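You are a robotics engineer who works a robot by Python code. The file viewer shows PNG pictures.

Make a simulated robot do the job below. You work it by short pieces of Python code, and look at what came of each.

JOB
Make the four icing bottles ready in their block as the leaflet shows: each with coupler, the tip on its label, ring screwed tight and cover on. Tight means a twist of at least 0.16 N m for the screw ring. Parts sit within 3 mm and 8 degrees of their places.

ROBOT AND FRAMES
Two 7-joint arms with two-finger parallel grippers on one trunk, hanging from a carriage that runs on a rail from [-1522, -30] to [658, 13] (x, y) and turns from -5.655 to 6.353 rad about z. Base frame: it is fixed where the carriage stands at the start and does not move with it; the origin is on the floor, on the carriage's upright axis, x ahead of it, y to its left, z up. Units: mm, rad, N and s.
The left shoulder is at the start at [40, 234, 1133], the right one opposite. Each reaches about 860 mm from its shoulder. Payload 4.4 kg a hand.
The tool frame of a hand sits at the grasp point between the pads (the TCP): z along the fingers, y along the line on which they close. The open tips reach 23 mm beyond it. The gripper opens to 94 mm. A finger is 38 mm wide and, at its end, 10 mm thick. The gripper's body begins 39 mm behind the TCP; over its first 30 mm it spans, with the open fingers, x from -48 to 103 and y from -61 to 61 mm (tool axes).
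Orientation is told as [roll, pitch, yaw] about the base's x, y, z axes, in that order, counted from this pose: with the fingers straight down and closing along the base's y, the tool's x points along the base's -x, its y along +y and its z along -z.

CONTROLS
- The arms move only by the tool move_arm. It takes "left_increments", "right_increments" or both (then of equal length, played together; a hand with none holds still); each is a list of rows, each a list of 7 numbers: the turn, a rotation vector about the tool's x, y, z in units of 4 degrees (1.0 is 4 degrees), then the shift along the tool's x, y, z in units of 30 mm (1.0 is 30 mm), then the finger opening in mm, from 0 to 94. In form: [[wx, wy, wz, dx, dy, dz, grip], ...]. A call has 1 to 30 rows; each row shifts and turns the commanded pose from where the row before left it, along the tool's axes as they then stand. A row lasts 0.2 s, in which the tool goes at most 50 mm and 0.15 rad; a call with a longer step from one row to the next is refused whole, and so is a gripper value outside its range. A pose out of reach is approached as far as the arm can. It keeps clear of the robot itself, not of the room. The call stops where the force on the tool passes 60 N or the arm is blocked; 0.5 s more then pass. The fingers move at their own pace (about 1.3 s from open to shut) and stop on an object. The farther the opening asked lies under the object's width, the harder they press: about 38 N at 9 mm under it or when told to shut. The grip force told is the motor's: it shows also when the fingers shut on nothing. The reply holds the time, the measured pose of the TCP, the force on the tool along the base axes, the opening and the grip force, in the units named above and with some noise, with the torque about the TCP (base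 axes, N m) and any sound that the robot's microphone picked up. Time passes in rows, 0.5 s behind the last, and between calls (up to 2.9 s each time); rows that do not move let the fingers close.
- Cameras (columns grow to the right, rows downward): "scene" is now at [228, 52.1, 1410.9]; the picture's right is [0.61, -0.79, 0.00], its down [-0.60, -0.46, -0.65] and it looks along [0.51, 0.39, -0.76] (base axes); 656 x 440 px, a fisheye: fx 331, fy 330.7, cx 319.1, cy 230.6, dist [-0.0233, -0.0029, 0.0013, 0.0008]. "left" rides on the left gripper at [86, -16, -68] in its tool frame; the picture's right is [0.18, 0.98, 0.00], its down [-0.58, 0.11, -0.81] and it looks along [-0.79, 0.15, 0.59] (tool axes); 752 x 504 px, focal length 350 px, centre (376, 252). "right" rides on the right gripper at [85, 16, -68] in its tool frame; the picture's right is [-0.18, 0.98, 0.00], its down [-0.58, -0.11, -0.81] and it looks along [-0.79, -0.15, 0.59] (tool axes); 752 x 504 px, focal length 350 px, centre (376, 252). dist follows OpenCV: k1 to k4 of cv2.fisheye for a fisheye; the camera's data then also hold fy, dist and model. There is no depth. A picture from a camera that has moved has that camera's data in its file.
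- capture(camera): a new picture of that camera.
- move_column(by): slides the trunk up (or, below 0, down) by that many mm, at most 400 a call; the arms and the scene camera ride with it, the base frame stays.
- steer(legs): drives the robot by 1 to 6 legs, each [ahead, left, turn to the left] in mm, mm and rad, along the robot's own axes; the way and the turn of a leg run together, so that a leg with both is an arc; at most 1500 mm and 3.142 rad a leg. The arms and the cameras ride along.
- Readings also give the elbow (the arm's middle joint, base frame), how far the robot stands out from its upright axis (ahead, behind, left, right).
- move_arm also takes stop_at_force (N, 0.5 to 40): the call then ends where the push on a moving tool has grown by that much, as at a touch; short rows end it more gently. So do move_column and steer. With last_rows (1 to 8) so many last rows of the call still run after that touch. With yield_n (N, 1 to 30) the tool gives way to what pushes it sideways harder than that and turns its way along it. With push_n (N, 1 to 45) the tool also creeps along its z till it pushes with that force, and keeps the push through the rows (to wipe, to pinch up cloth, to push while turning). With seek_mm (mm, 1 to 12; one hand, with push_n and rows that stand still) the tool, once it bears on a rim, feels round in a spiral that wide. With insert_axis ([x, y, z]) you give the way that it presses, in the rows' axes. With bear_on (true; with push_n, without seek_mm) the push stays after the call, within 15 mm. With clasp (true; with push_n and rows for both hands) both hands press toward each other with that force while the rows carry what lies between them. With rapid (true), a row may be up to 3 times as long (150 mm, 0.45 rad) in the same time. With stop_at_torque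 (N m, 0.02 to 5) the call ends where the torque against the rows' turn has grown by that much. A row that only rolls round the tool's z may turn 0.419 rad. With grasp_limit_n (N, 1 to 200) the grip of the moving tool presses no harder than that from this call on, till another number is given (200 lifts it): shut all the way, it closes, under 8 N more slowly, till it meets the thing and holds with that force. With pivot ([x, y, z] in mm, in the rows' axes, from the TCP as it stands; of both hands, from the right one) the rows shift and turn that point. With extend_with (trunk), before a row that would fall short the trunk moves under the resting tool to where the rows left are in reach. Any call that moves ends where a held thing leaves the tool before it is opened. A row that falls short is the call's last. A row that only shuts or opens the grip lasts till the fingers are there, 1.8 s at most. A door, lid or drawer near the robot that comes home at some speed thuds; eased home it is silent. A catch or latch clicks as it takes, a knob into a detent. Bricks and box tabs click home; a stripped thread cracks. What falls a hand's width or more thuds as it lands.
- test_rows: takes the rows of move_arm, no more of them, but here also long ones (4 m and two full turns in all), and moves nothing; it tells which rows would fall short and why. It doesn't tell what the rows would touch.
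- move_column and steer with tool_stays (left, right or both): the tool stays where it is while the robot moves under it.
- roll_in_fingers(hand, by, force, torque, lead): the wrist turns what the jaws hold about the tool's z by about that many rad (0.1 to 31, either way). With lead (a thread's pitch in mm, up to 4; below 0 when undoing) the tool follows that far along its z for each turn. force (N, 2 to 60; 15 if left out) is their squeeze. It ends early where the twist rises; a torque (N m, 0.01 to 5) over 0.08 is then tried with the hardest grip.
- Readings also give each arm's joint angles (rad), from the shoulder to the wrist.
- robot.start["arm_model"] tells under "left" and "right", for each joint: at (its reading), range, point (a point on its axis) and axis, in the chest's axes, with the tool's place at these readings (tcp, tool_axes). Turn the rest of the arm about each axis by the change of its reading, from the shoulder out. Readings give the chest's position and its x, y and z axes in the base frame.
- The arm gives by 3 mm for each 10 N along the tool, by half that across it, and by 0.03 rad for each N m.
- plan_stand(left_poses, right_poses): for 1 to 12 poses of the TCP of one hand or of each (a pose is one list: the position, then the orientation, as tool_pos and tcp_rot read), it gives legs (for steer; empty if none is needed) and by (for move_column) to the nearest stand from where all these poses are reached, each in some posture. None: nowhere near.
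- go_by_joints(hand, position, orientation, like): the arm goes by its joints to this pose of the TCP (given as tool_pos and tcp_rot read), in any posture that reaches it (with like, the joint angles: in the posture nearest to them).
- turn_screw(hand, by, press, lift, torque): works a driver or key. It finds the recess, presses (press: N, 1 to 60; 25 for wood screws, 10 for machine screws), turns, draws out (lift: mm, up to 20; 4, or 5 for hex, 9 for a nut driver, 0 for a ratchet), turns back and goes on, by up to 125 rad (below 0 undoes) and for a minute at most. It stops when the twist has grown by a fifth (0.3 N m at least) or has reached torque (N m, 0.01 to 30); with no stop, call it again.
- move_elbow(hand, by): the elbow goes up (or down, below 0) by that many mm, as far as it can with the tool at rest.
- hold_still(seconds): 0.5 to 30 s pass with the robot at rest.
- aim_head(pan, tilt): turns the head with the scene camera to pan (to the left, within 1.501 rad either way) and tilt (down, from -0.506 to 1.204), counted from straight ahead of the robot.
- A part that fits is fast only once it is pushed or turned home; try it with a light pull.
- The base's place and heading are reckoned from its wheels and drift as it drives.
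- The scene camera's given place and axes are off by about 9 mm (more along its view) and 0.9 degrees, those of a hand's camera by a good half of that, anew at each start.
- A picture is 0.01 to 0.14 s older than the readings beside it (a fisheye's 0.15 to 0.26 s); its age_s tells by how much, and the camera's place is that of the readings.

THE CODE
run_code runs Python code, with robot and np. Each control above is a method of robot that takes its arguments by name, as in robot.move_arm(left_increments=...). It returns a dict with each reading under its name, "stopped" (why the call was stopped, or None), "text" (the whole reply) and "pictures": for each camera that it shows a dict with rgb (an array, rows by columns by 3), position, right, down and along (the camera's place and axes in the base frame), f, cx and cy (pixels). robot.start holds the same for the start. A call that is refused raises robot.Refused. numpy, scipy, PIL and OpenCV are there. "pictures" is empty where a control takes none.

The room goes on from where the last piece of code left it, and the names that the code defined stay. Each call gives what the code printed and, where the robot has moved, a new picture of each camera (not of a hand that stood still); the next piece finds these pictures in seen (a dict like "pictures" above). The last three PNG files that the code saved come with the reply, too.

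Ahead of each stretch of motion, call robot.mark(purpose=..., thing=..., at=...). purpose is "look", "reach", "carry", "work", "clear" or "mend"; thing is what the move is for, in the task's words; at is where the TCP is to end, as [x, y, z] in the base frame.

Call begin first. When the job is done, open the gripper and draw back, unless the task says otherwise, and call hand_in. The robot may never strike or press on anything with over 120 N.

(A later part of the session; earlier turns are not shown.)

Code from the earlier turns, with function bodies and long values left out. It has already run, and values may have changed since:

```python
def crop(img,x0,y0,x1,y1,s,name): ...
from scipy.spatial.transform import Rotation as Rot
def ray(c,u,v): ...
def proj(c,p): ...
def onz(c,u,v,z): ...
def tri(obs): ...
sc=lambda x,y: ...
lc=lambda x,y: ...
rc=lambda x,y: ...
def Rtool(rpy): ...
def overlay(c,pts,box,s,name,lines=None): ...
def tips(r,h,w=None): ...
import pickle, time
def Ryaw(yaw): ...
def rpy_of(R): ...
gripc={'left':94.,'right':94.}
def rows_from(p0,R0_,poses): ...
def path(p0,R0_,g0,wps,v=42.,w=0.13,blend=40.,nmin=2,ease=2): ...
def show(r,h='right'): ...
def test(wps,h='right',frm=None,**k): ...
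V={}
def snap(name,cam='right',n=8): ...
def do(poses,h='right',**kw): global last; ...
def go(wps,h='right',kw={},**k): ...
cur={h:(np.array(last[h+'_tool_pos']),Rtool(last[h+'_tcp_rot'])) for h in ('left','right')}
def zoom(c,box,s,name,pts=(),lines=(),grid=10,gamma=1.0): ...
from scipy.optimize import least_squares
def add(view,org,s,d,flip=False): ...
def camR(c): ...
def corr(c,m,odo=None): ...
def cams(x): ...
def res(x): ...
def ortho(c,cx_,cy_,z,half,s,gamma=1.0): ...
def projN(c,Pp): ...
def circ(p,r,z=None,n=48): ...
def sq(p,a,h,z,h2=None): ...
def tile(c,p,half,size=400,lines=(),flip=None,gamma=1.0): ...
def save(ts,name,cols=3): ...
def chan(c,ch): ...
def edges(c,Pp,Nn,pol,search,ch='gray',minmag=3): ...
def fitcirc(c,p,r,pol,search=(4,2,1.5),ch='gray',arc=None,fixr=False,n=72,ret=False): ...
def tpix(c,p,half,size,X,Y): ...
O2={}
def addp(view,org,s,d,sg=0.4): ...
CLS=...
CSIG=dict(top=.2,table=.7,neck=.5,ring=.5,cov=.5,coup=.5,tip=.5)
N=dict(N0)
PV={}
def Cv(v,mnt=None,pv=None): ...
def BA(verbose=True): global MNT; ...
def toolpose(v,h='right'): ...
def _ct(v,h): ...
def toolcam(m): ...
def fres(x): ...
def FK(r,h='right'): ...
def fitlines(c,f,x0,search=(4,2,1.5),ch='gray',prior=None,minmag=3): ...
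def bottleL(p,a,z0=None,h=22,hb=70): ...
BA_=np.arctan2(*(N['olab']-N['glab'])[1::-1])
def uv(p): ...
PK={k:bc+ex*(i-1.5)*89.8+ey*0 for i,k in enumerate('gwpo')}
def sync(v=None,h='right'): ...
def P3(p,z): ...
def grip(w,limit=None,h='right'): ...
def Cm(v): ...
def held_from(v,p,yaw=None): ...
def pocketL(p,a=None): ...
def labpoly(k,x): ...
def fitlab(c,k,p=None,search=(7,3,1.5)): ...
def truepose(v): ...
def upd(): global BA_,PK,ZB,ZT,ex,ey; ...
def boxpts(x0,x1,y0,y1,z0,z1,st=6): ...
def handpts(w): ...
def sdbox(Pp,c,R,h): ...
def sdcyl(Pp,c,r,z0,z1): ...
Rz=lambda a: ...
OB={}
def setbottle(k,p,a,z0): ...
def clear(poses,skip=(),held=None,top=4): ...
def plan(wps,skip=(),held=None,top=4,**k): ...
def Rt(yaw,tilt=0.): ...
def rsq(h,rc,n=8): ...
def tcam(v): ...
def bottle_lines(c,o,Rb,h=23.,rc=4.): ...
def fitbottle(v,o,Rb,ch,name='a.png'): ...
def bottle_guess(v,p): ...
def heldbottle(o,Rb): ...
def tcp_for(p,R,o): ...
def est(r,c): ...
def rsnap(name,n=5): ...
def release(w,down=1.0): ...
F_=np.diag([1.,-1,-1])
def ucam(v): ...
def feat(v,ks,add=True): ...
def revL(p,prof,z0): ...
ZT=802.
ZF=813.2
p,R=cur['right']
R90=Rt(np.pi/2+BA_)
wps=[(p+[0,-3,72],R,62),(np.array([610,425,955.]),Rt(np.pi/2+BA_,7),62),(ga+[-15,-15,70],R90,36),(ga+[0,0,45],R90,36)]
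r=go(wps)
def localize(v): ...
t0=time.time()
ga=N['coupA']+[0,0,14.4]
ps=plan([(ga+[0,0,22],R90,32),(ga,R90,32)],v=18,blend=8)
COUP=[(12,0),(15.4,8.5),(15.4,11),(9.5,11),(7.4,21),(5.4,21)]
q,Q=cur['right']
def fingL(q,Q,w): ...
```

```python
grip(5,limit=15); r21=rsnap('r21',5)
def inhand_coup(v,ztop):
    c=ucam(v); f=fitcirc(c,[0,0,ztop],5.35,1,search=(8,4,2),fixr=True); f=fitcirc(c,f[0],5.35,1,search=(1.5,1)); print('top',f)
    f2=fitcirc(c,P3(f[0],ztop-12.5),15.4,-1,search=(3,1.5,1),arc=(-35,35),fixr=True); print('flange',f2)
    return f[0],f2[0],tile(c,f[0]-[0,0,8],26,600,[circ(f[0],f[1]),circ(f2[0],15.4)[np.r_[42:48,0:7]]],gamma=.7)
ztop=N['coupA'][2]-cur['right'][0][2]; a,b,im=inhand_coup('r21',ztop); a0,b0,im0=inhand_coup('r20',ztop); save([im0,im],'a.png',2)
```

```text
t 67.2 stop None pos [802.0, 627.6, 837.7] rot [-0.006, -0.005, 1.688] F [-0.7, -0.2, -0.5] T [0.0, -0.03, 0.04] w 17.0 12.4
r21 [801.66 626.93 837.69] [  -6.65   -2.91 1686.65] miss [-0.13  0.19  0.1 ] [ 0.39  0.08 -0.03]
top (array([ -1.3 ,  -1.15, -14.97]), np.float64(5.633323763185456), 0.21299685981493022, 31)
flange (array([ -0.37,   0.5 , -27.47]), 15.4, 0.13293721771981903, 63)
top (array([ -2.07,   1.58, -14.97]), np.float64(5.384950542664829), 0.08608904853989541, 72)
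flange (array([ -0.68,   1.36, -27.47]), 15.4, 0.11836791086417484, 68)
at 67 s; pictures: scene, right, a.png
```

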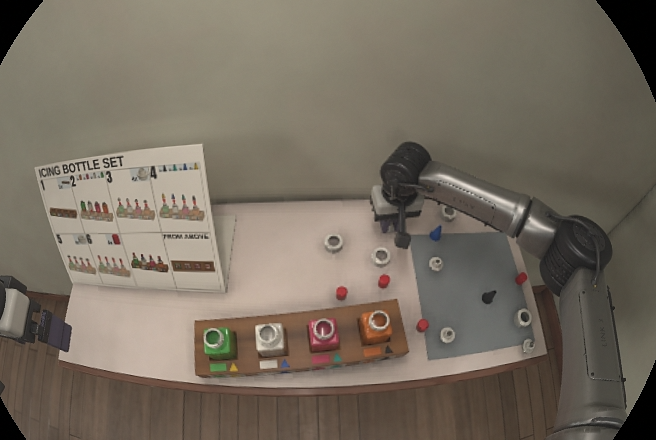

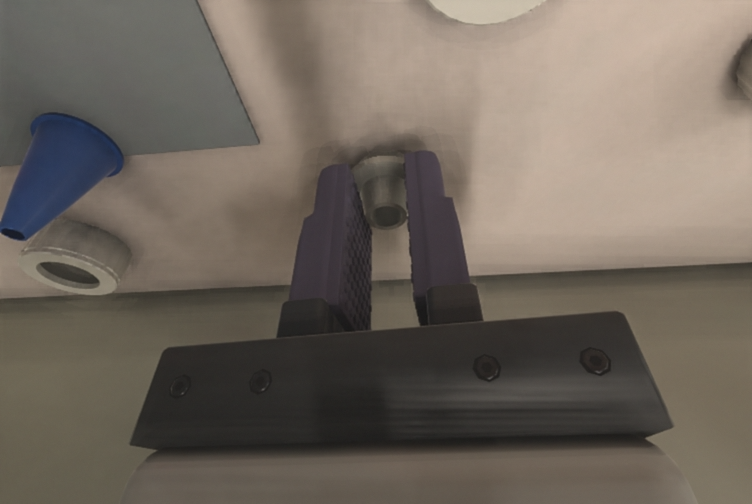

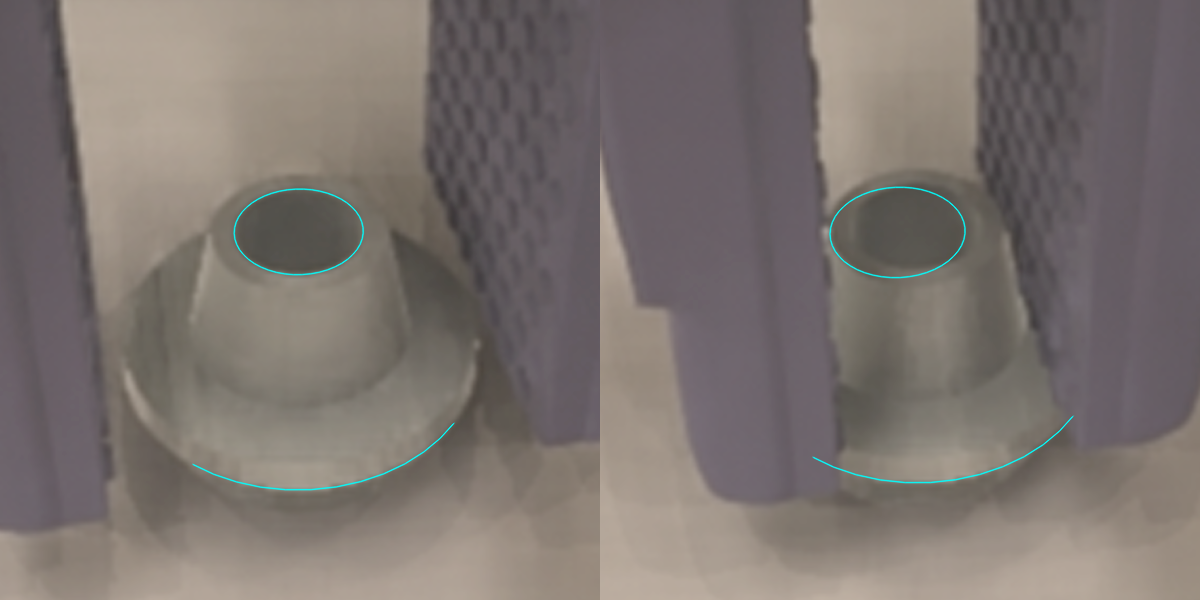

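```python
def heldrev(o,prof):
    """o: tool-frame place of the part's foot centre; profile (r,h) upward"""
    a=np.linspace(0,2*np.pi,16,endpoint=False); return np.vstack([np.c_[o[0]+r*np.cos(a),o[1]+r*np.sin(a),np.full(16,o[2]-h)] for r,h in prof])
hold=np.array([-1.75,-.5,36.]); p,R=cur['right']; tg=N['gN']; OB.pop('coupA')
wps=[(P3(p+[-5,-8,0],900),R90,5),(tcp_for(tg+[30,35,26],R90,hold),R90,5),(tcp_for(tg+[0,0,7],R90,hold),R90,5)]
ps=plan(wps,skip=(('held','table'),),held=(heldrev(hold,COUP),17),blend=40,v=42,top=6)
robot.mark(purpose='carry',thing='coupler',at=[474,359,933])
do(ps); r22=rsnap('r22',6)
save(feat('r22',['wN','pN','wlab','btri','ytri']),'a.png',5)
q,Q=cur['right']
save([tile(Cv('r22'),tg+[0,0,8],32,800,[circ(tg,12.4),circ(tg,15.1)]+revL(q+Q@hold,COUP[:2],(q+Q@hold)[2]),gamma=.7),tile(Cv('r22'),tg+[0,0,8],32,800,gamma=.7)],'b.png',2)
```

```text
14 every row is in reach
clear: [('held', 'gneck', 7.0, 13), ('fing', 'table', 16.6, 0), ('fing', 'gneck', 20.0, 13), ('box', 'wall', 25.9, 0), ('held', 'gbody', 26.0, 13), ('wrist', 'wall', 32.1, 0)]
t 70.4 stop None pos [475.1, 358.4, 949.6] rot [0.003, -0.001, 1.686] F [0.2, -0.6, 0.3] T [0.03, 0.01, -0.03] w 17.0 13.3
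r22 [474.2  357.38 949.51] [   3.71    1.17 1687.84] miss [ 0.37 -0.05  0.84] [-1.6   3.55  0.22]
r22 wN [0.77 0.83 0.  ] (12.36, 0.08, 72) ok
r22 pN [-1.05 -1.02  0.  ] (12.09, 0.07, 46) BAD
r22 wlab [-0.49 -0.83 -0.04] (-0.006, 0.09, [20, 20, 20, 20]) ok
r22 btri [-0.58 -0.85  0.08] (0.012, 0.01, [20, 20, 20]) ok
r22 ytri [-0.46 -0.8   0.01] (-0.0, 0.01, [0, 9, 6]) BAD
at 70 s; pictures: scene, right, a.png, b.png
```

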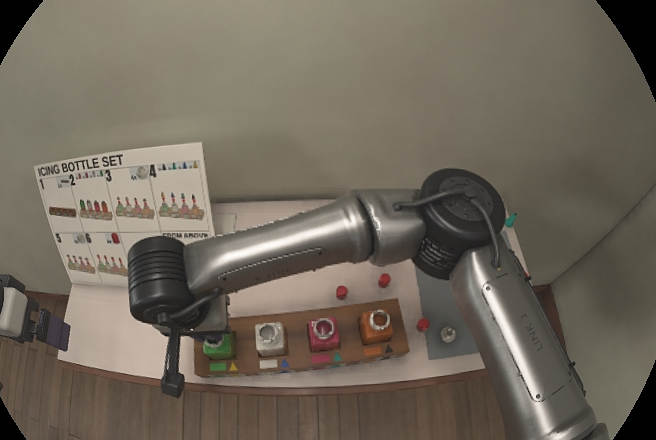

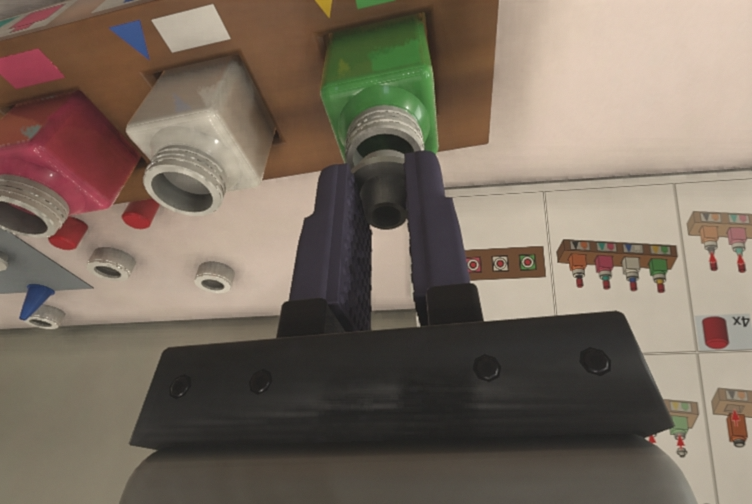

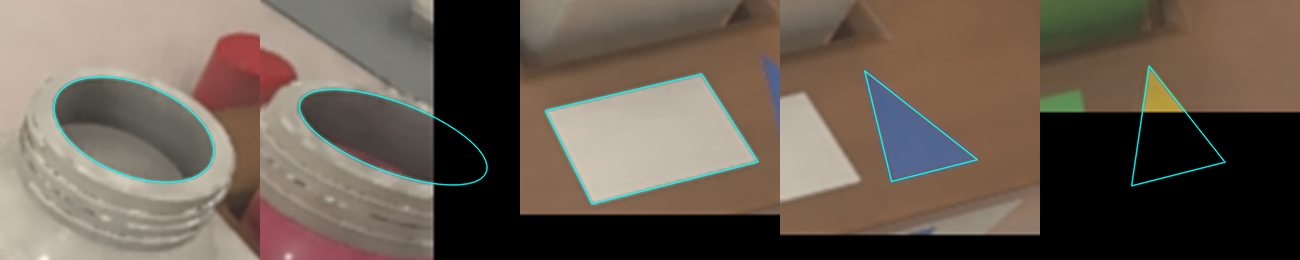

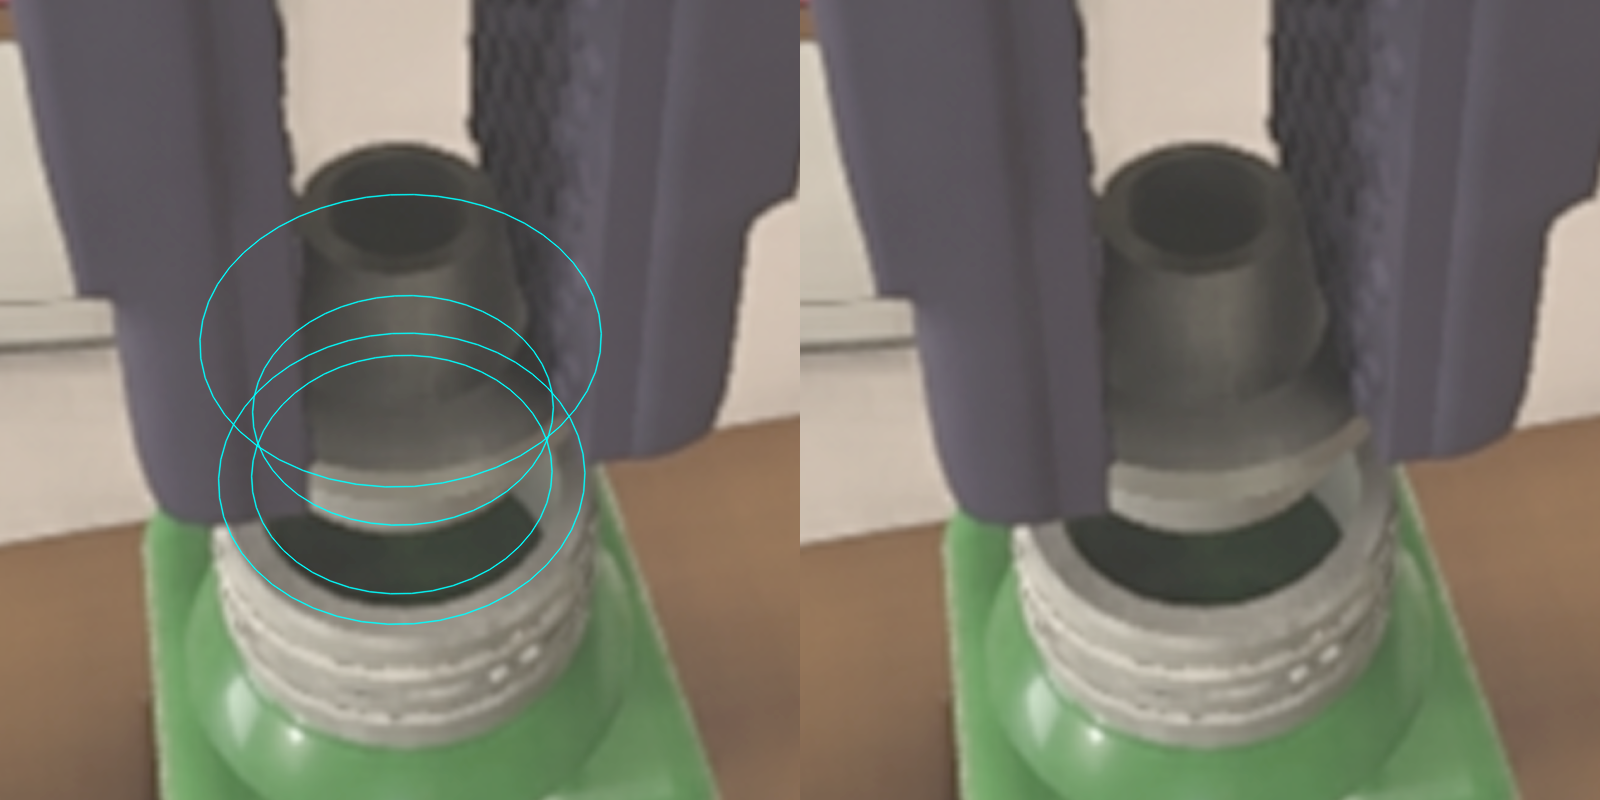

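```python
feat('r22',['ring1','ring2'])
f=fitcirc(Cv('r22'),tg,12.4,1,search=(5,2.5,1.5),arc=(-60,60),fixr=True); print('neck',f); O2['r22','gN']=(*proj(Cv('r22'),f[0]),.25)
BA(False); upd(); cur['right']=q,Q=truepose('r22'); print(q,PV['r22'],[N[k] for k in CLS['N']])
c=Cv('r22'); fn=fitcirc(c,N['gN'],12.4,1,search=(2.5,1.5),arc=(-60,60),fixr=True); print('neck',fn)
u=ucam('r22'); fp=fitcirc(u,F_@hold,12.,-1,search=(4,2,1.5),arc=(-30,40),fixr=True); print('plug',fp)
ft=fitcirc(u,F_@hold+[0,0,21],5.35,1,search=(3,1.5,1),fixr=True); print('top',ft)
fo=fitcirc(u,F_@hold+[0,0,21],7.5,1,search=(3,1.5,1),fixr=True,arc=(130,230)); print('top outer',fo)
save([tile(c,tg+[0,0,8],28,600,[circ(fn[0],12.4)],gamma=.7),tile(u,F_@hold+[0,0,5],26,600,[circ(fp[0],12),circ(ft[0],5.35)],gamma=.7)],'a.png',2)
```

```text
r22 ring1 [-1.33 -1.94  0.  ] (11.75, 0.07, 72) ok
r22 ring2 [-1.33 -1.48  0.  ] (11.86, 0.07, 72) ok
neck (array([474.43, 357.92, 905.67]), 12.4, 0.006689780365133237, 72)
[474.49 357.89 949.82] [-0.22  0.41  0.24 -0.   -0.    0.  ] [array([474.74, 358.72, 905.78]), array([564.53, 369.27, 905.76]), array([652.77, 378.18, 905.76]), array([742.32, 389.74, 905.75])]
neck (array([474.74, 358.67, 905.78]), 12.4, 0.0026828888427884367, 72)
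plug (array([ -1.32,   0.12, -36.  ]), 12.0, 0.09384367910139309, 72)
top (array([ -1.79,   0.53, -15.  ]), 5.35, 0.11760530621544418, 65)
top outer (array([ -1.46,   0.37, -15.  ]), 7.5, 0.09410559859645397, 72)
at 70 s; pictures: a.png
```

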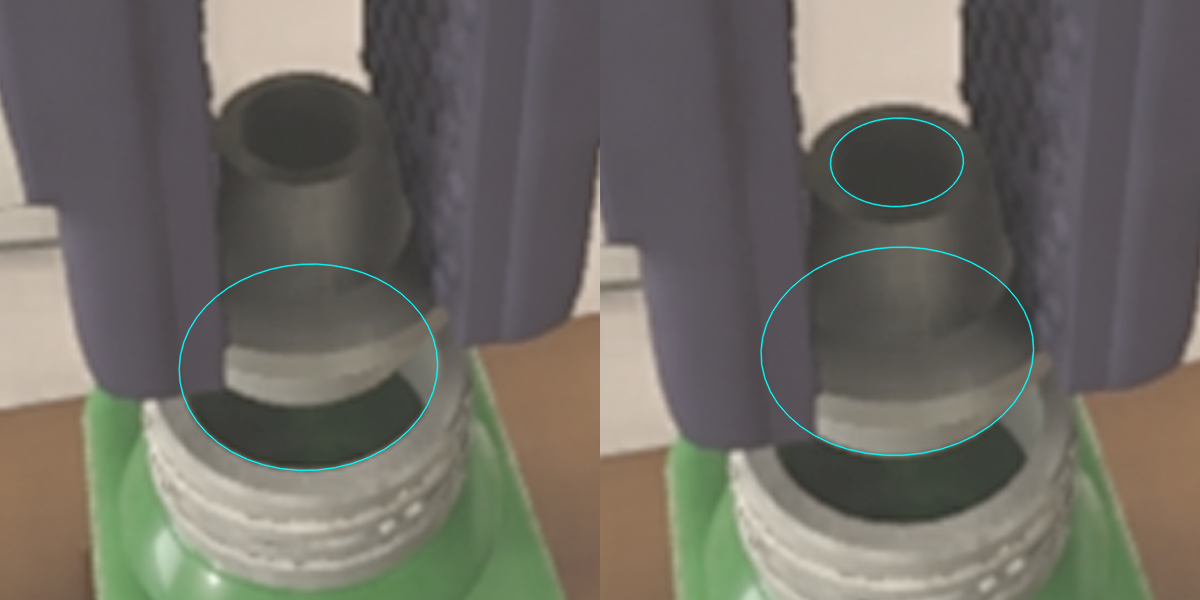

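```python
hold=np.array([-1.5,-.2,36.]); tg=N['gN']; print('foot',q+Q@hold,tg)
def halfR(Q,Rw,f=.5): return Rot.from_rotvec(Rot.from_matrix(Rw@Q.T).as_rotvec()*f).as_matrix()@Q
def descend(tg,hold,zs,R,g,**kw):
    return do([(tcp_for(P3(tg,z),R,hold),R,g) for z in zs],**kw)
Rh=halfR(Q,R90,.3)
r=descend(tg,hold,tg[2]+np.array([5,2.5,1,-.5,-2,-3.5,-5,-6.5,-8,-9,-10]),Rh,5,stop_at_force=3); print(r['text'].split('\n')[0])
r23=rsnap('r23',4); q,Q=cur['right']; print('foot',q+Q@hold-tg)
save([tile(Cv('r23'),tg+[0,0,5],28,700,gamma=.7)],'a.png',1)
```

```text
foot [474.39 359.39 913.82] [474.74 358.72 905.78]
t 73.0 stop stopped in row 11 (right hand): the force on the tool changed by as much as was asked; the commanded pose now lies on the row's line, as far along as the tool got pos [475.3, 358.7, 935.6] rot [0.003, 0.001, 1.686] F [0.3, -0.3, -0.3] T [0.01, 0.02, 0.01] w 16.9 13.4
clock: 73.0
r23 [474.68 357.03 934.61] [   3.8    -0.14 1686.13] miss [-0.62 -1.67 -0.99] [1.04 0.93 0.13]
foot [-0.17 -0.19 -7.16]
at 73 s; pictures: scene, right, a.png
```

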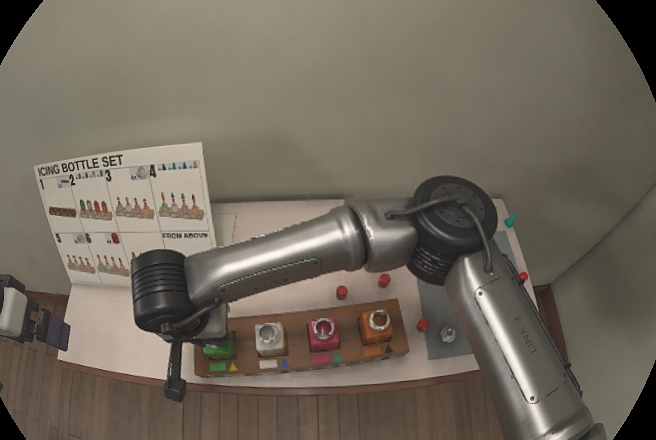

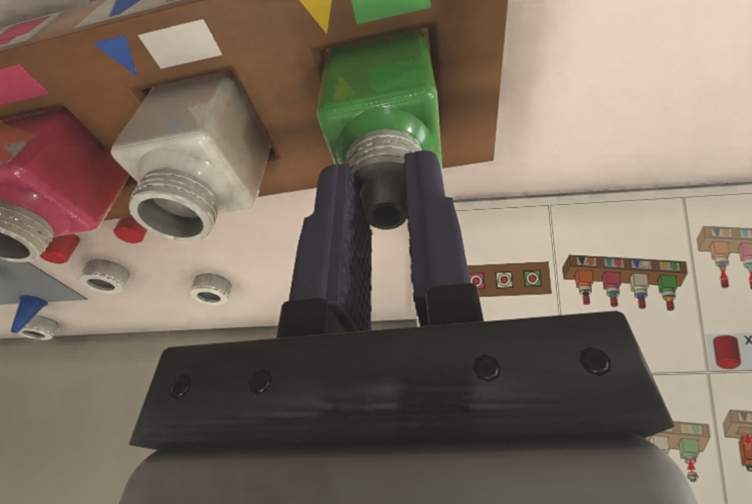

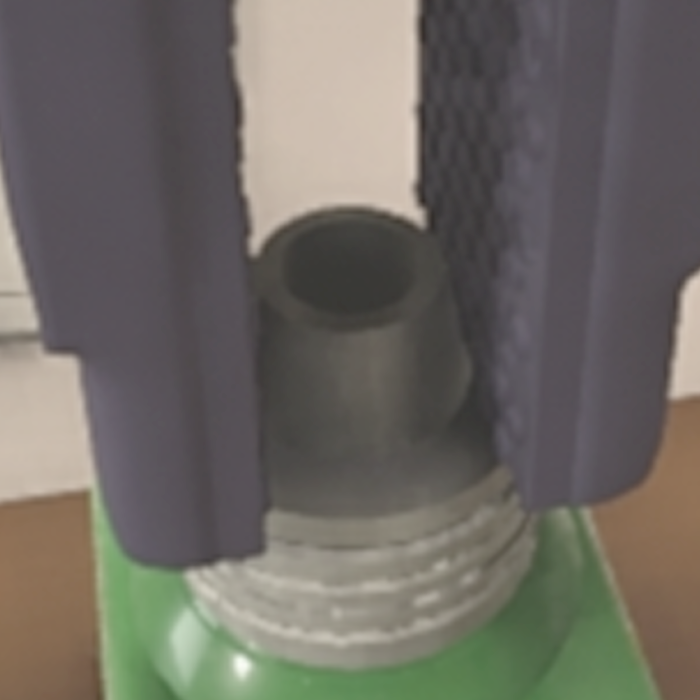

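```python
robot.mark(purpose='work',thing='coupler',at=[474.7,357,932])
p,R=cur['right']; r=do([(p,R,5)]*5,push_n=14); print([l for l in r['text'].split('\n') if not l.startswith(('left','right','chest','head','robot','stands','trunk'))], [k for k in r if k not in robot.start])
r24=rsnap('r24',4); q,Q=cur['right']; print('foot',q+Q@hold-tg)
save([tile(Cv(v),tg+[0,0,5],28,600,gamma=.7) for v in('r23','r24')],'a.png',2)
```

```text
t 74.1 stop None pos [475.1, 358.8, 935.1] rot [0.005, 0.001, 1.686] F [2.2, -2.5, 12.3] T [-0.09, -0.07, -0.02] w 17.0 13.1
['clock: 74.1'] ['left_mean force', 'right_mean force', "right joints allow a turn about the tool's z of"]
r24 [474.45 357.11 934.31] [   4.62   -0.27 1686.62] miss [-0.65 -1.69 -0.79] [ 1.3  -0.23  0.62]
foot [-0.43 -0.11 -7.47]
at 74 s; pictures: scene, a.png
```

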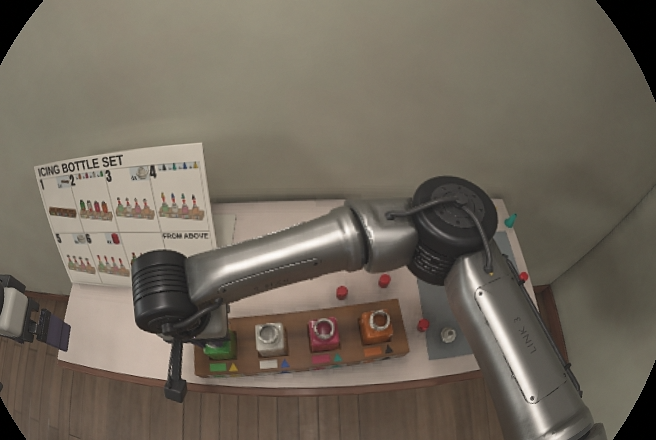

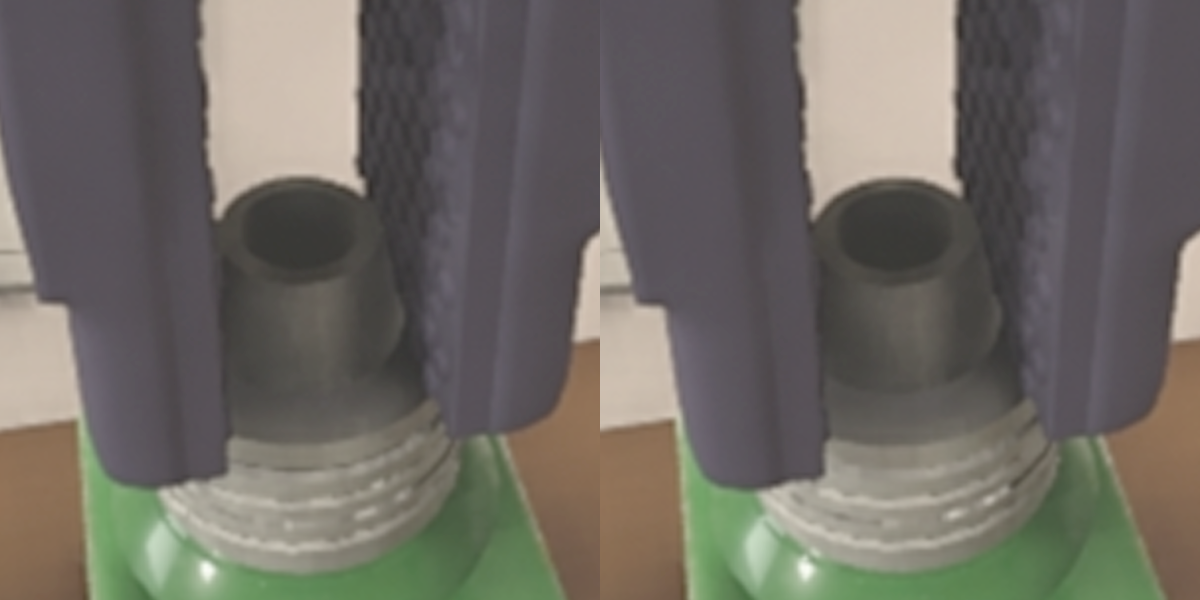

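```python
def seat(k,top,r_): OB[k+'top']=('c',N[k+'N'].copy(),r_,900,top)
def leave_to(tg,wopen,wnext,R,rise,zsafe,name0,name1,hover=45,lead=None,run=True,skip=()):
    """open, lift off and go to the hover above the grasp point tg"""
    p,Q=cur['right']; d=(p-tg)*[1,1,0]; d/=np.linalg.norm(d)
    wps=[(P3(p,max(p[2]+rise,zsafe)),Q,wopen)]+(lead or [])+[(P3(tg+d*28,max(tg[2]+hover+28,min(zsafe,tg[2]+hover+60))),R,wnext),(tg+[0,0,hover],R,wnext)]
    g0=gripc['right']; gripc['right']=wopen; ps=plan(wps,top=5,skip=skip,blend=40); gripc['right']=g0
    if not run: return ps
    robot.mark(purpose='clear',thing=name0,at=[float(x) for x in wps[0][0]]); release(wopen,0)
    robot.mark(purpose='reach',thing=name1,at=[float(x) for x in tg]); return do(ps)
seat('g',919,9.5)
ga=N['coupC']+[0,0,14.4]
leave_to(ga,32,32,R90,30,968,'coupler','coupler',lead=[(np.array([640,445,962.]),R90,32)])
r25=rsnap('r25'); save(feat('r25',['coupC','coupA2' if 0 else 'ring4','ring2']),'a.png',3)
```

```text
15 every row is in reach
clear: [('fing', 'gtop', 5.9, 0), ('fing', 'gneck', 10.0, 0), ('fing', 'gbody', 29.0, 0), ('fing', 'wneck', 36.1, 4), ('fing', 'coupC', 36.3, 14)]
t 75.3 stop None pos [475.1, 358.8, 935.2] rot [0.005, 0.001, 1.686] F [0.5, 0.4, -0.2] T [0.01, -0.01, 0.04] w 32.3 0.1
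t 78.8 stop None pos [896.4, 533.6, 877.4] rot [-0.001, 0.002, 1.688] F [0.3, 0.9, 0.7] T [0.03, -0.02, -0.02] w 32.3 0.1
r25 [895.25 532.2  877.62] [   0.67    1.55 1687.59] miss [ 1.3   0.76 -6.24] [-1.62  0.49 -0.03]
r25 coupC [0.22 0.28 0.  ] (5.38, 0.07, 72) ok
r25 ring4 [ 1.71 -0.6   0.  ] (12.5, 0.18, 19) BAD
r25 ring2 [0.26 0.26 0.  ] (12.2, 0.09, 72) ok
at 79 s; pictures: scene, right, a.png
```

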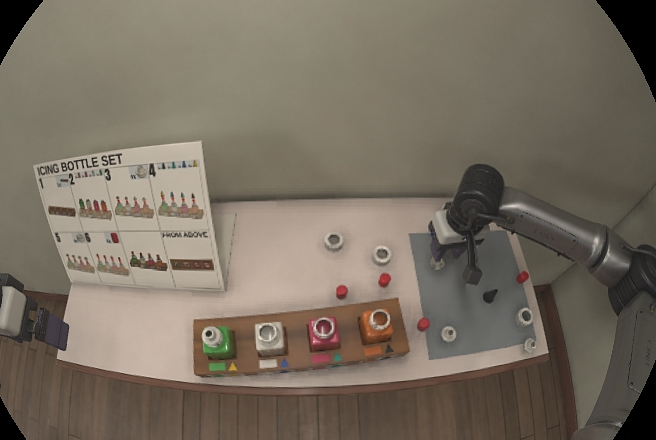

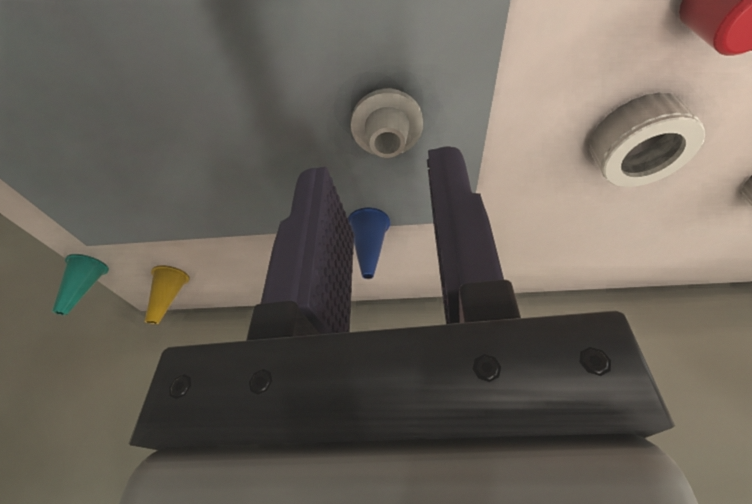

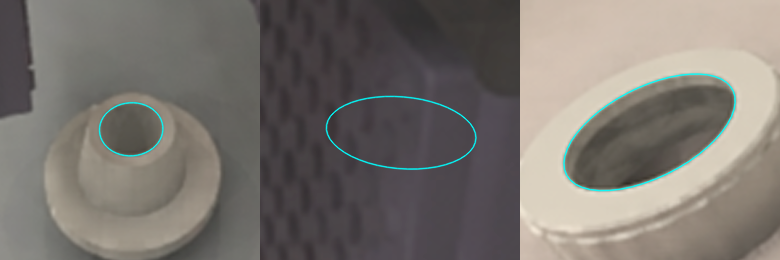

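```python
def pick(v,k,dz,wopen,wclose,limit,R,name,pre=22,ba=True):
    if ba: BA(False); upd(); cur['right']=truepose(v)
    g=N[k]+[0,0,dz]; print('from',cur['right'][0],'to',g)
    Rr=halfR(cur['right'][1],R,.6)
    ps=path(*cur['right'],gripc['right'],[(g+[0,0,pre],Rr,wopen),(g,Rr,wopen)],v=18,blend=8); clear(ps,skip=(k,'table'),top=3)
    do(ps); grip(wclose,limit=limit); OB.pop(k,None); return rsnap(name,4)
def coup_inhand(v,hold):
    u=ucam(v); fp=fitcirc(u,F_@hold,12.,-1,search=(5,2,1.5),arc=(-30,40),fixr=True); print('plug',fp)
    ft=fitcirc(u,P3(fp[0],21-hold[2]),5.35,1,search=(2.5,1.5,1),fixr=True); print('top',ft)
    return fp,ft,tile(u,F_@hold+[0,0,5],26,500,[circ(fp[0],12)]+([circ(ft[0],5.35)] if ft else []),gamma=.7)
def carry(k,hold,prof,wheld,R,g,thing,name,zlift,above,tz,via=(),zend=None):
    p,Q=cur['right']; tg=P3(N[k+'N'],tz); d=(p-tg)*[1,1,0]; d/=np.linalg.norm(d)
    wps=[(P3(p-d*8,zlift),Q,g)]+[(np.array(w,float),R,g) for w in via]+[(tcp_for(tg+d*35+[0,0,above+20],R,hold),R,g),(tcp_for(tg+[0,0,above],R,hold),R,g)]
    ps=plan(wps,skip=(('held','table'),('fing','table')),held=(heldrev(hold,prof),wheld),blend=40,v=42,top=5)
    robot.mark(purpose='carry',thing=thing,at=[float(x) for x in (tcp_for(tg,R,hold) if zend is None else P3(tg,zend))]); return ps
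pick('r25','coupC',14.4,32,5,15,R90,'r26')
q,Q=cur['right']; hold=Q.T@(N['coupC']-[0,0,21]-q); hold[1]=0; print('hold',hold)
ps=carry('w',hold,COUP,17,R90,5,'coupler','r27',915,7,N['wN'][2],via=[(720,470,965)],zend=934)
```

```text
from [895.08 532.02 877.58] to [893.98 531.51 838.86]
clear: [('fing', 'btip', 38.7, 1), ('house', 'btip', 40.7, 4), ('box', 'btip', 46.8, 4)]
t 80.1 stop None pos [893.6, 532.5, 840.7] rot [-0.001, 0.002, 1.688] F [0.1, 0.3, 1.2] T [0.0, 0.03, 0.0] w 32.3 0.2
t 81.9 stop None pos [893.6, 532.5, 840.6] rot [-0.001, 0.002, 1.688] F [-0.7, -1.0, 0.4] T [-0.04, 0.01, -0.01] w 16.7 12.7
r26 [893.27 531.63 840.1 ] [  -0.57    2.43 1685.46] miss [-0.71  0.13  1.25] [-1.63 -1.14 -2.19]
hold [ 0.12  0.   36.65]
13 every row is in reach
clear: [('held', 'wneck', 7.1, 12), ('fing', 'wneck', 20.7, 12), ('held', 'wbody', 26.1, 12), ('held', 'pneck', 27.4, 9), ('fing', 'btip', 38.8, 0)]
at 82 s; pictures: scene, right
```

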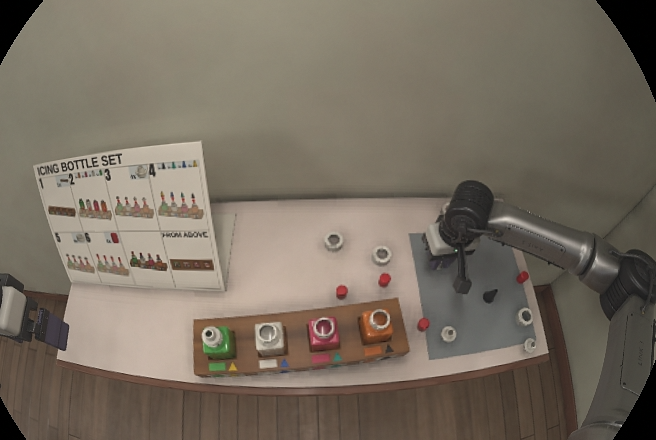

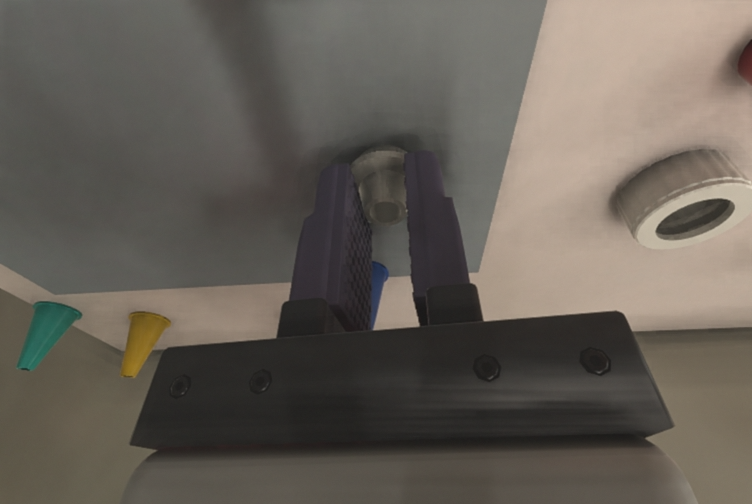

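```python
do(ps); rsnap('r27',6)
def coup_check(v,k,hold,fs):
    ts=feat(v,fs); tg=N[k+'N']
    f=fitcirc(Cv(v),tg,12.4,1,search=(5,2.5,1.5),arc=(-60,60),fixr=True); print('neck',f); O2[v,k+'N']=(*proj(Cv(v),f[0]),.25)
    BA(False); upd(); cur['right']=q,Q=truepose(v)
    fn=fitcirc(Cv(v),N[k+'N'],12.4,1,search=(2.5,1.5),arc=(-60,60),fixr=True); print('neck',fn,N[k+'N'])
    fp,ft,im=coup_inhand(v,hold)
    save([tile(Cv(v),tg+[0,0,8],28,500,[circ(fn[0],12.4)],gamma=.7),im],'b.png',2); save(ts,'a.png',5)
    h=F_@(fp[0]+[-.2,0.1,0]); print('hold',h,'foot',q+Q@h-fn[0]); return fn[0],h
tg,hold=coup_check('r27','w',hold,['pN','plab','ttri','ring2','ring1'])
```

```text
t 84.9 stop None pos [566.0, 368.9, 947.8] rot [-0.002, 0.002, 1.688] F [-0.4, -0.7, 0.6] T [-0.03, -0.01, 0.02] w 16.7 13.0
r27 [565.65 367.99 947.63] [  -1.66    0.37 1689.02] miss [ 1.13 -1.41 -1.78] [-0.18 -1.69  1.4 ]
r27 pN [0.33 0.61 0.  ] (12.31, 0.09, 72) ok
r27 plab [0.3  0.43 0.  ] (-0.008, 0.09, [20, 20, 20, 20]) ok
r27 ttri [0.24 0.46 0.07] (0.0, 0.02, [20, 20, 20]) ok
r27 ring2 [0.25 0.91 0.  ] (11.9, 0.06, 72) ok
r27 ring1 [-0.03  0.65  0.  ] (11.91, 0.09, 41) BAD
neck (array([564.63, 369.68, 905.76]), 12.4, 0.08168522160997761, 66)
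neck (array([564.54, 369.32, 905.75]), 12.4, 0.08993383242582761, 66) [564.54 369.3  905.75]
plug (array([  0.19,   0.19, -36.65]), 12.0, 0.10235023048075224, 72)
top (array([ -0.28,   0.46, -15.65]), 5.35, 0.18086526854014318, 57)
hold [-0.01 -0.29 36.65] foot [ 1.35 -1.54  5.08]
at 85 s; pictures: scene, right, b.png, a.png
```

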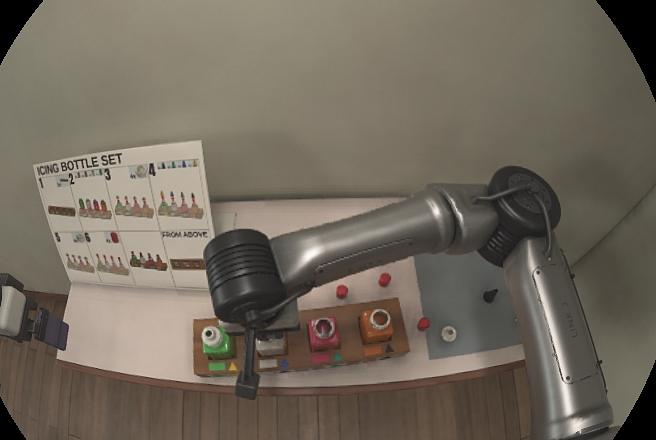

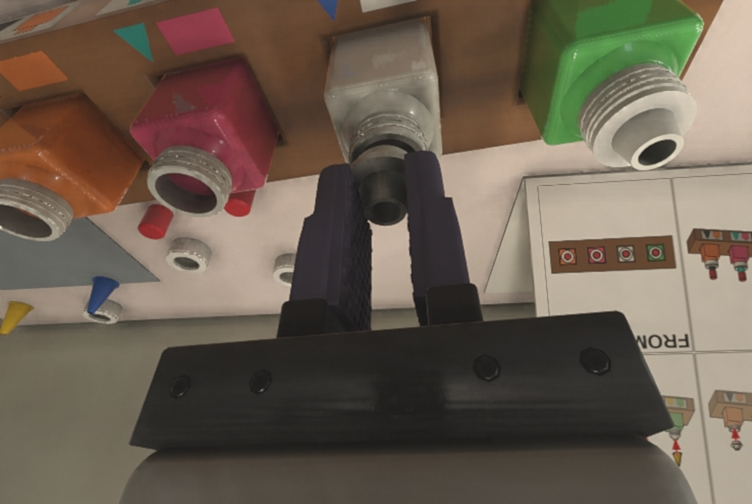

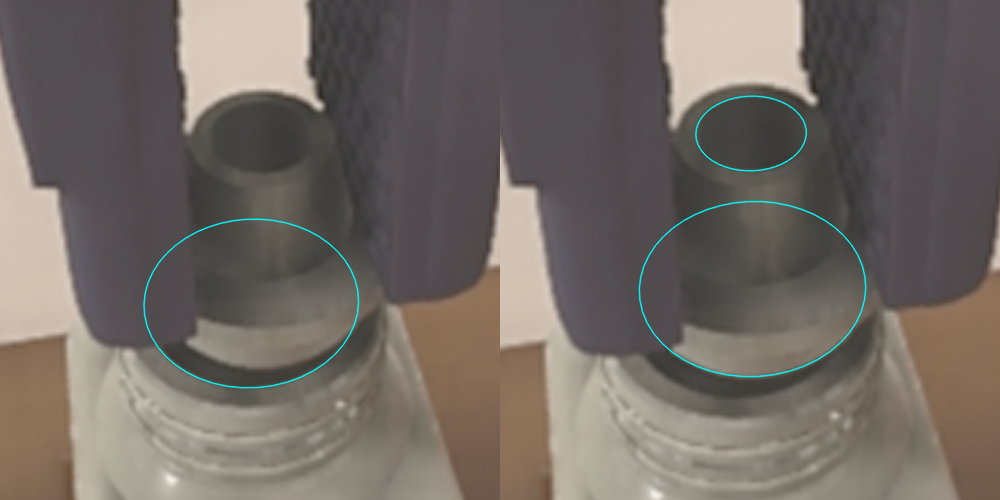

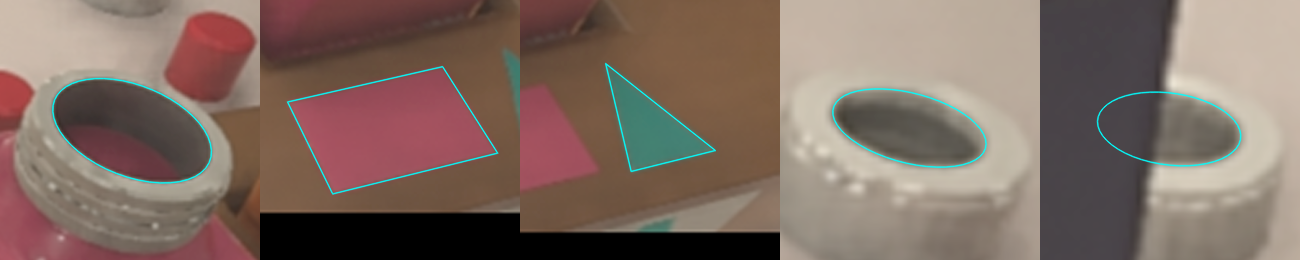

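```python
Rh=cur['right'][1]
r=descend(tg,hold,tg[2]+np.array([3.8,2.4,1,-.5,-2,-3.5,-5,-6.5,-8,-9,-10]),Rh,5,stop_at_force=4)
rsnap('r28',4); q,Q=cur['right']; print('foot',q+Q@hold-tg)
save([tile(Cv('r28'),tg+[0,0,5],28,600,gamma=.7)],'a.png',1)
```

```text
t 87.6 stop stopped in row 11 (right hand): the force on the tool changed by as much as was asked; the commanded pose now lies on the row's line, as far along as the tool got pos [564.2, 372.3, 934.6] rot [-0.002, -0.004, 1.689] F [-0.3, 0.1, -0.4] T [0.02, 0.02, 0.0] w 16.7 13.1
r28 [564.11 370.57 934.81] [  -1.13   -3.38 1686.48] miss [-0.09 -1.73  0.21] [-0.71  0.79 -2.52]
foot [-0.12  1.42 -7.59]
at 88 s; pictures: scene, right, a.png
```

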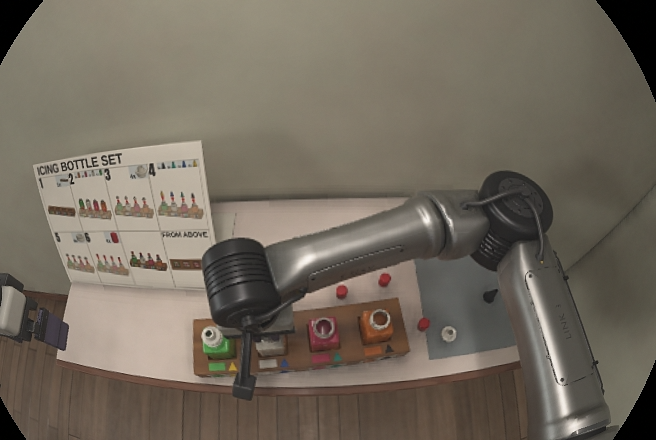

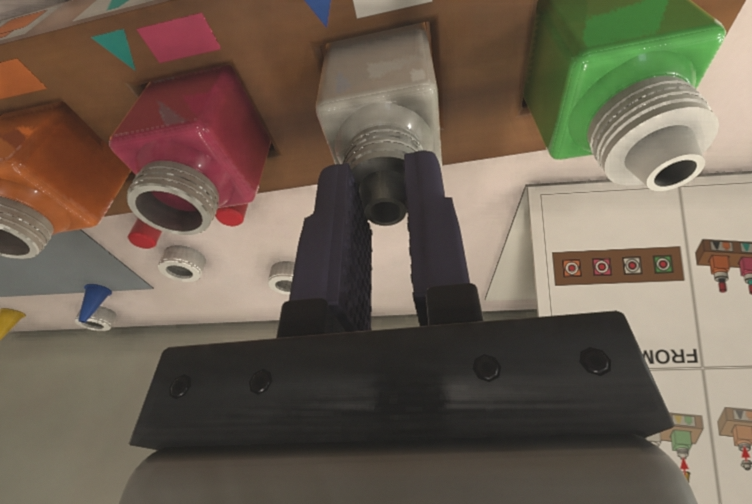

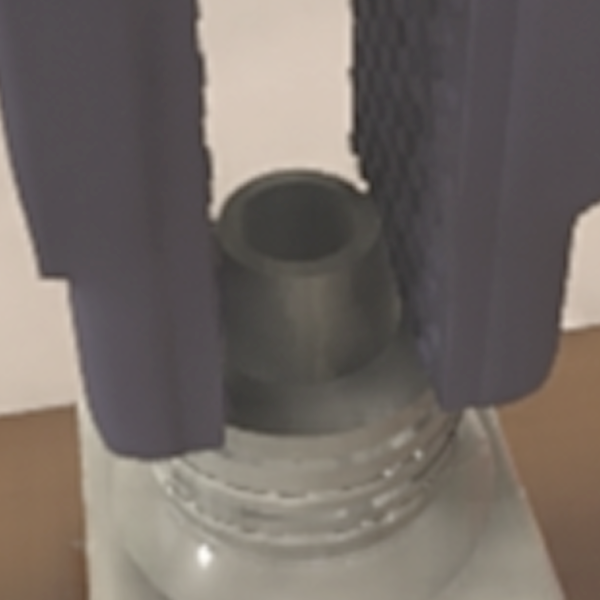

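```python
def press(g,n,thing,rows=4):
    p,R=cur['right']; robot.mark(purpose='work',thing=thing,at=[float(x) for x in p]); r=do([(p,R,g)]*rows,push_n=n)
    ex_=[l for l in r['text'].split('\n') if not l.startswith(('left','right','chest','head','robot','stands','trunk','clock'))]
    q,Q=cur['right']; print('sank',p[2]-q[2],ex_); cur['right']=(P3(p,q[2]-0.4*max(0,r['right_force'][2])),R); return r
seat('w',919,9.5)
ga=N['coupD']+[0,0,14.]
leave_to(ga,32,32,R90,30,966,'coupler','coupler',lead=[(np.array([800,360,964.]),R90,32)],run=False);
```

```text
17 every row is in reach
clear: [('fing', 'wtop', 6.3, 0), ('fing', 'wneck', 10.4, 0), ('fing', 'wbody', 29.4, 0), ('fing', 'oneck', 35.1, 7), ('fing', 'coupD', 35.9, 16)]
at 88 s; pictures: scene
```

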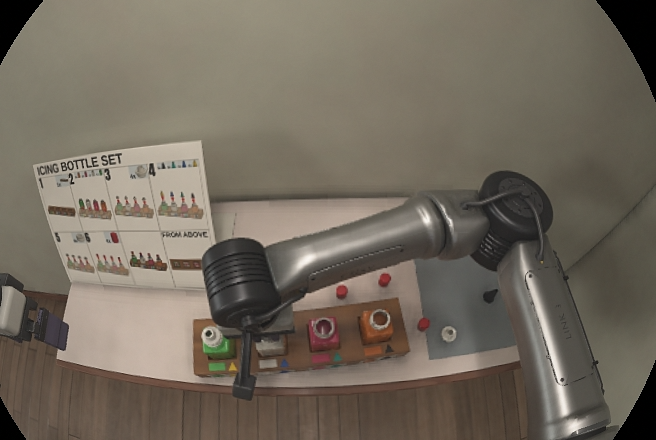

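```python
press(5,12,'coupler')
r=leave_to(ga,32,32,R90,34,966,'coupler','coupler',lead=[(np.array([800,360,964.]),R90,32)]); print(r['right_joint angles'],r['right_elbow'])
rsnap('r29'); save(feat('r29',['coupD','ring3','cov4']),'a.png',3)
```

```text
t 88.6 stop None pos [564.0, 372.4, 934.4] rot [-0.002, -0.002, 1.689] F [1.5, -1.9, 12.9] T [-0.01, -0.14, 0.03] w 16.7 13.2
sank 0.412681243889665 []
17 every row is in reach
clear: [('fing', 'wneck', 4.9, 0), ('fing', 'wtop', 6.3, 0), ('fing', 'wbody', 23.8, 0), ('fing', 'oneck', 35.1, 7), ('fing', 'coupD', 35.9, 16)]
t 89.8 stop None pos [564.1, 372.3, 934.4] rot [-0.002, -0.002, 1.689] F [0.2, 0.7, 0.5] T [0.01, -0.02, 0.03] w 31.9 0.1
t 93.6 stop None pos [1081.7, 328.0, 882.3] rot [-0.002, -0.002, 1.689] F [-0.1, -0.3, 0.6] T [0.01, 0.01, 0.03] w 31.9 0.1
[1.269, 1.723, -1.59, 2.335, -1.765, 1.309, -2.553] [1260.4, 68.5, 1133.0]
r29 [1080.85  327.2   881.75] [  -0.31   -2.52 1686.67] miss [-1.41 -0.57  0.01] [ 2.54 -0.02 -0.95]
r29 coupD [-0.56 -0.92  0.  ] (5.4, 0.14, 52) ok
r29 ring3 [-1.22 -0.25  0.  ] (12.18, 0.07, 72) ok
r29 cov4 [-0.45  2.19  0.  ] (10.2, 0.19, 72) BAD
at 94 s; pictures: scene, right, a.png
```

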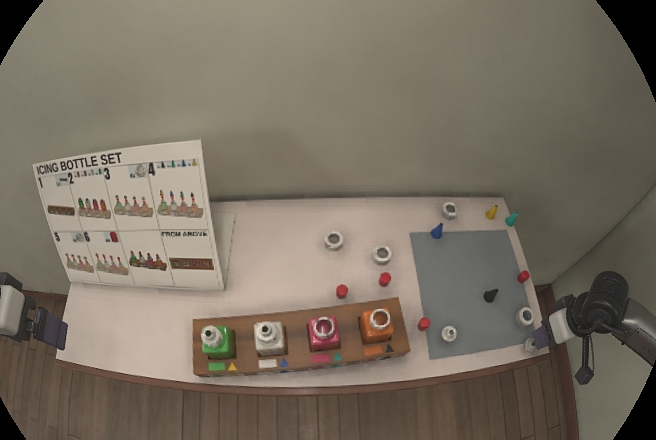

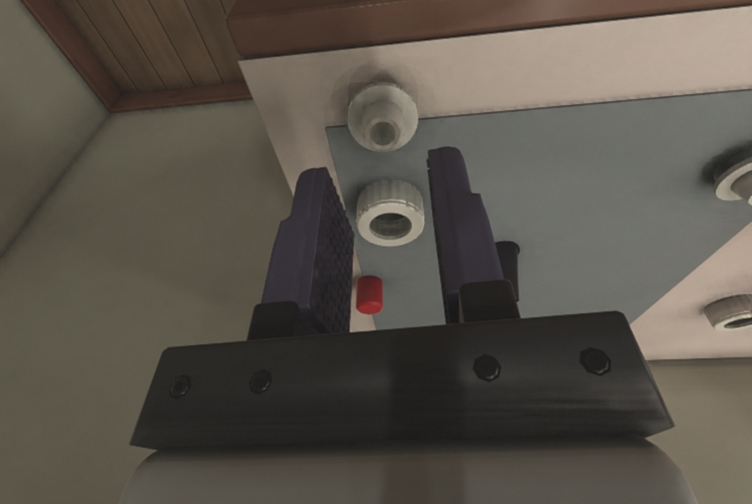

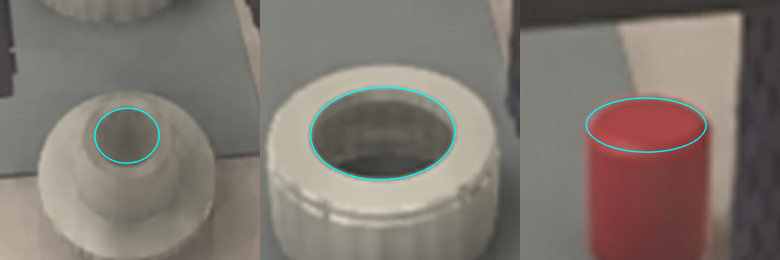

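```python
c=Cv('r29'); print(onz(c,418,119,803),onz(c,326,128,803),onz(c,600,100,803))
def coup_lean(v,k):
    c=Cv(v); ft=fitcirc(c,N[k],5.35,1,search=(3,1.5,1),fixr=True)
    ff=fitcirc(c,ft[0]-[0,0,10],15.5,-1,search=(4,2,1.5),arc=(100,260),fixr=True); fb=fitcirc(c,ft[0]-[0,0,13],15.5,-1,search=(4,2,1.5),arc=(-60,60),fixr=True)
    print(v,k,'top',ft[0],'back',ff[0]-ft[0],ff[2:],'front',fb[0]-ft[0],fb[2:])
    return tile(c,N[k]-[0,0,9],22,450,revL(ft[0],COUP[1:],ft[0][2]-21),gamma=.8)
save([coup_lean('r19','coupA'),coup_lean('r25','coupC'),coup_lean('r29','coupD')],'a.png')
```

```text
[1065.37  333.88  803.  ] [1109.27  335.08  803.  ] [984.49 331.07 803.  ]
r19 coupA top [802.94 628.97 822.77] back [ -0.09  -0.81 -10.  ] (0.14666582376289072, 45) front [ -0.01  -0.43 -13.  ] (0.1034338815746985, 60)
r25 coupC top [893.99 531.5  824.47] back [ -0.09  -0.8  -10.  ] (0.1116954697962728, 65) front [ -0.79   0.46 -13.  ] (0.5411570959862406, 54)
r29 coupD top [1081.7   326.91  822.74] back [ -0.1    1.16 -10.  ] (0.17328860994428252, 72) front [  0.04   1.03 -13.  ] (0.11203656134135116, 72)
at 94 s; pictures: a.png
```

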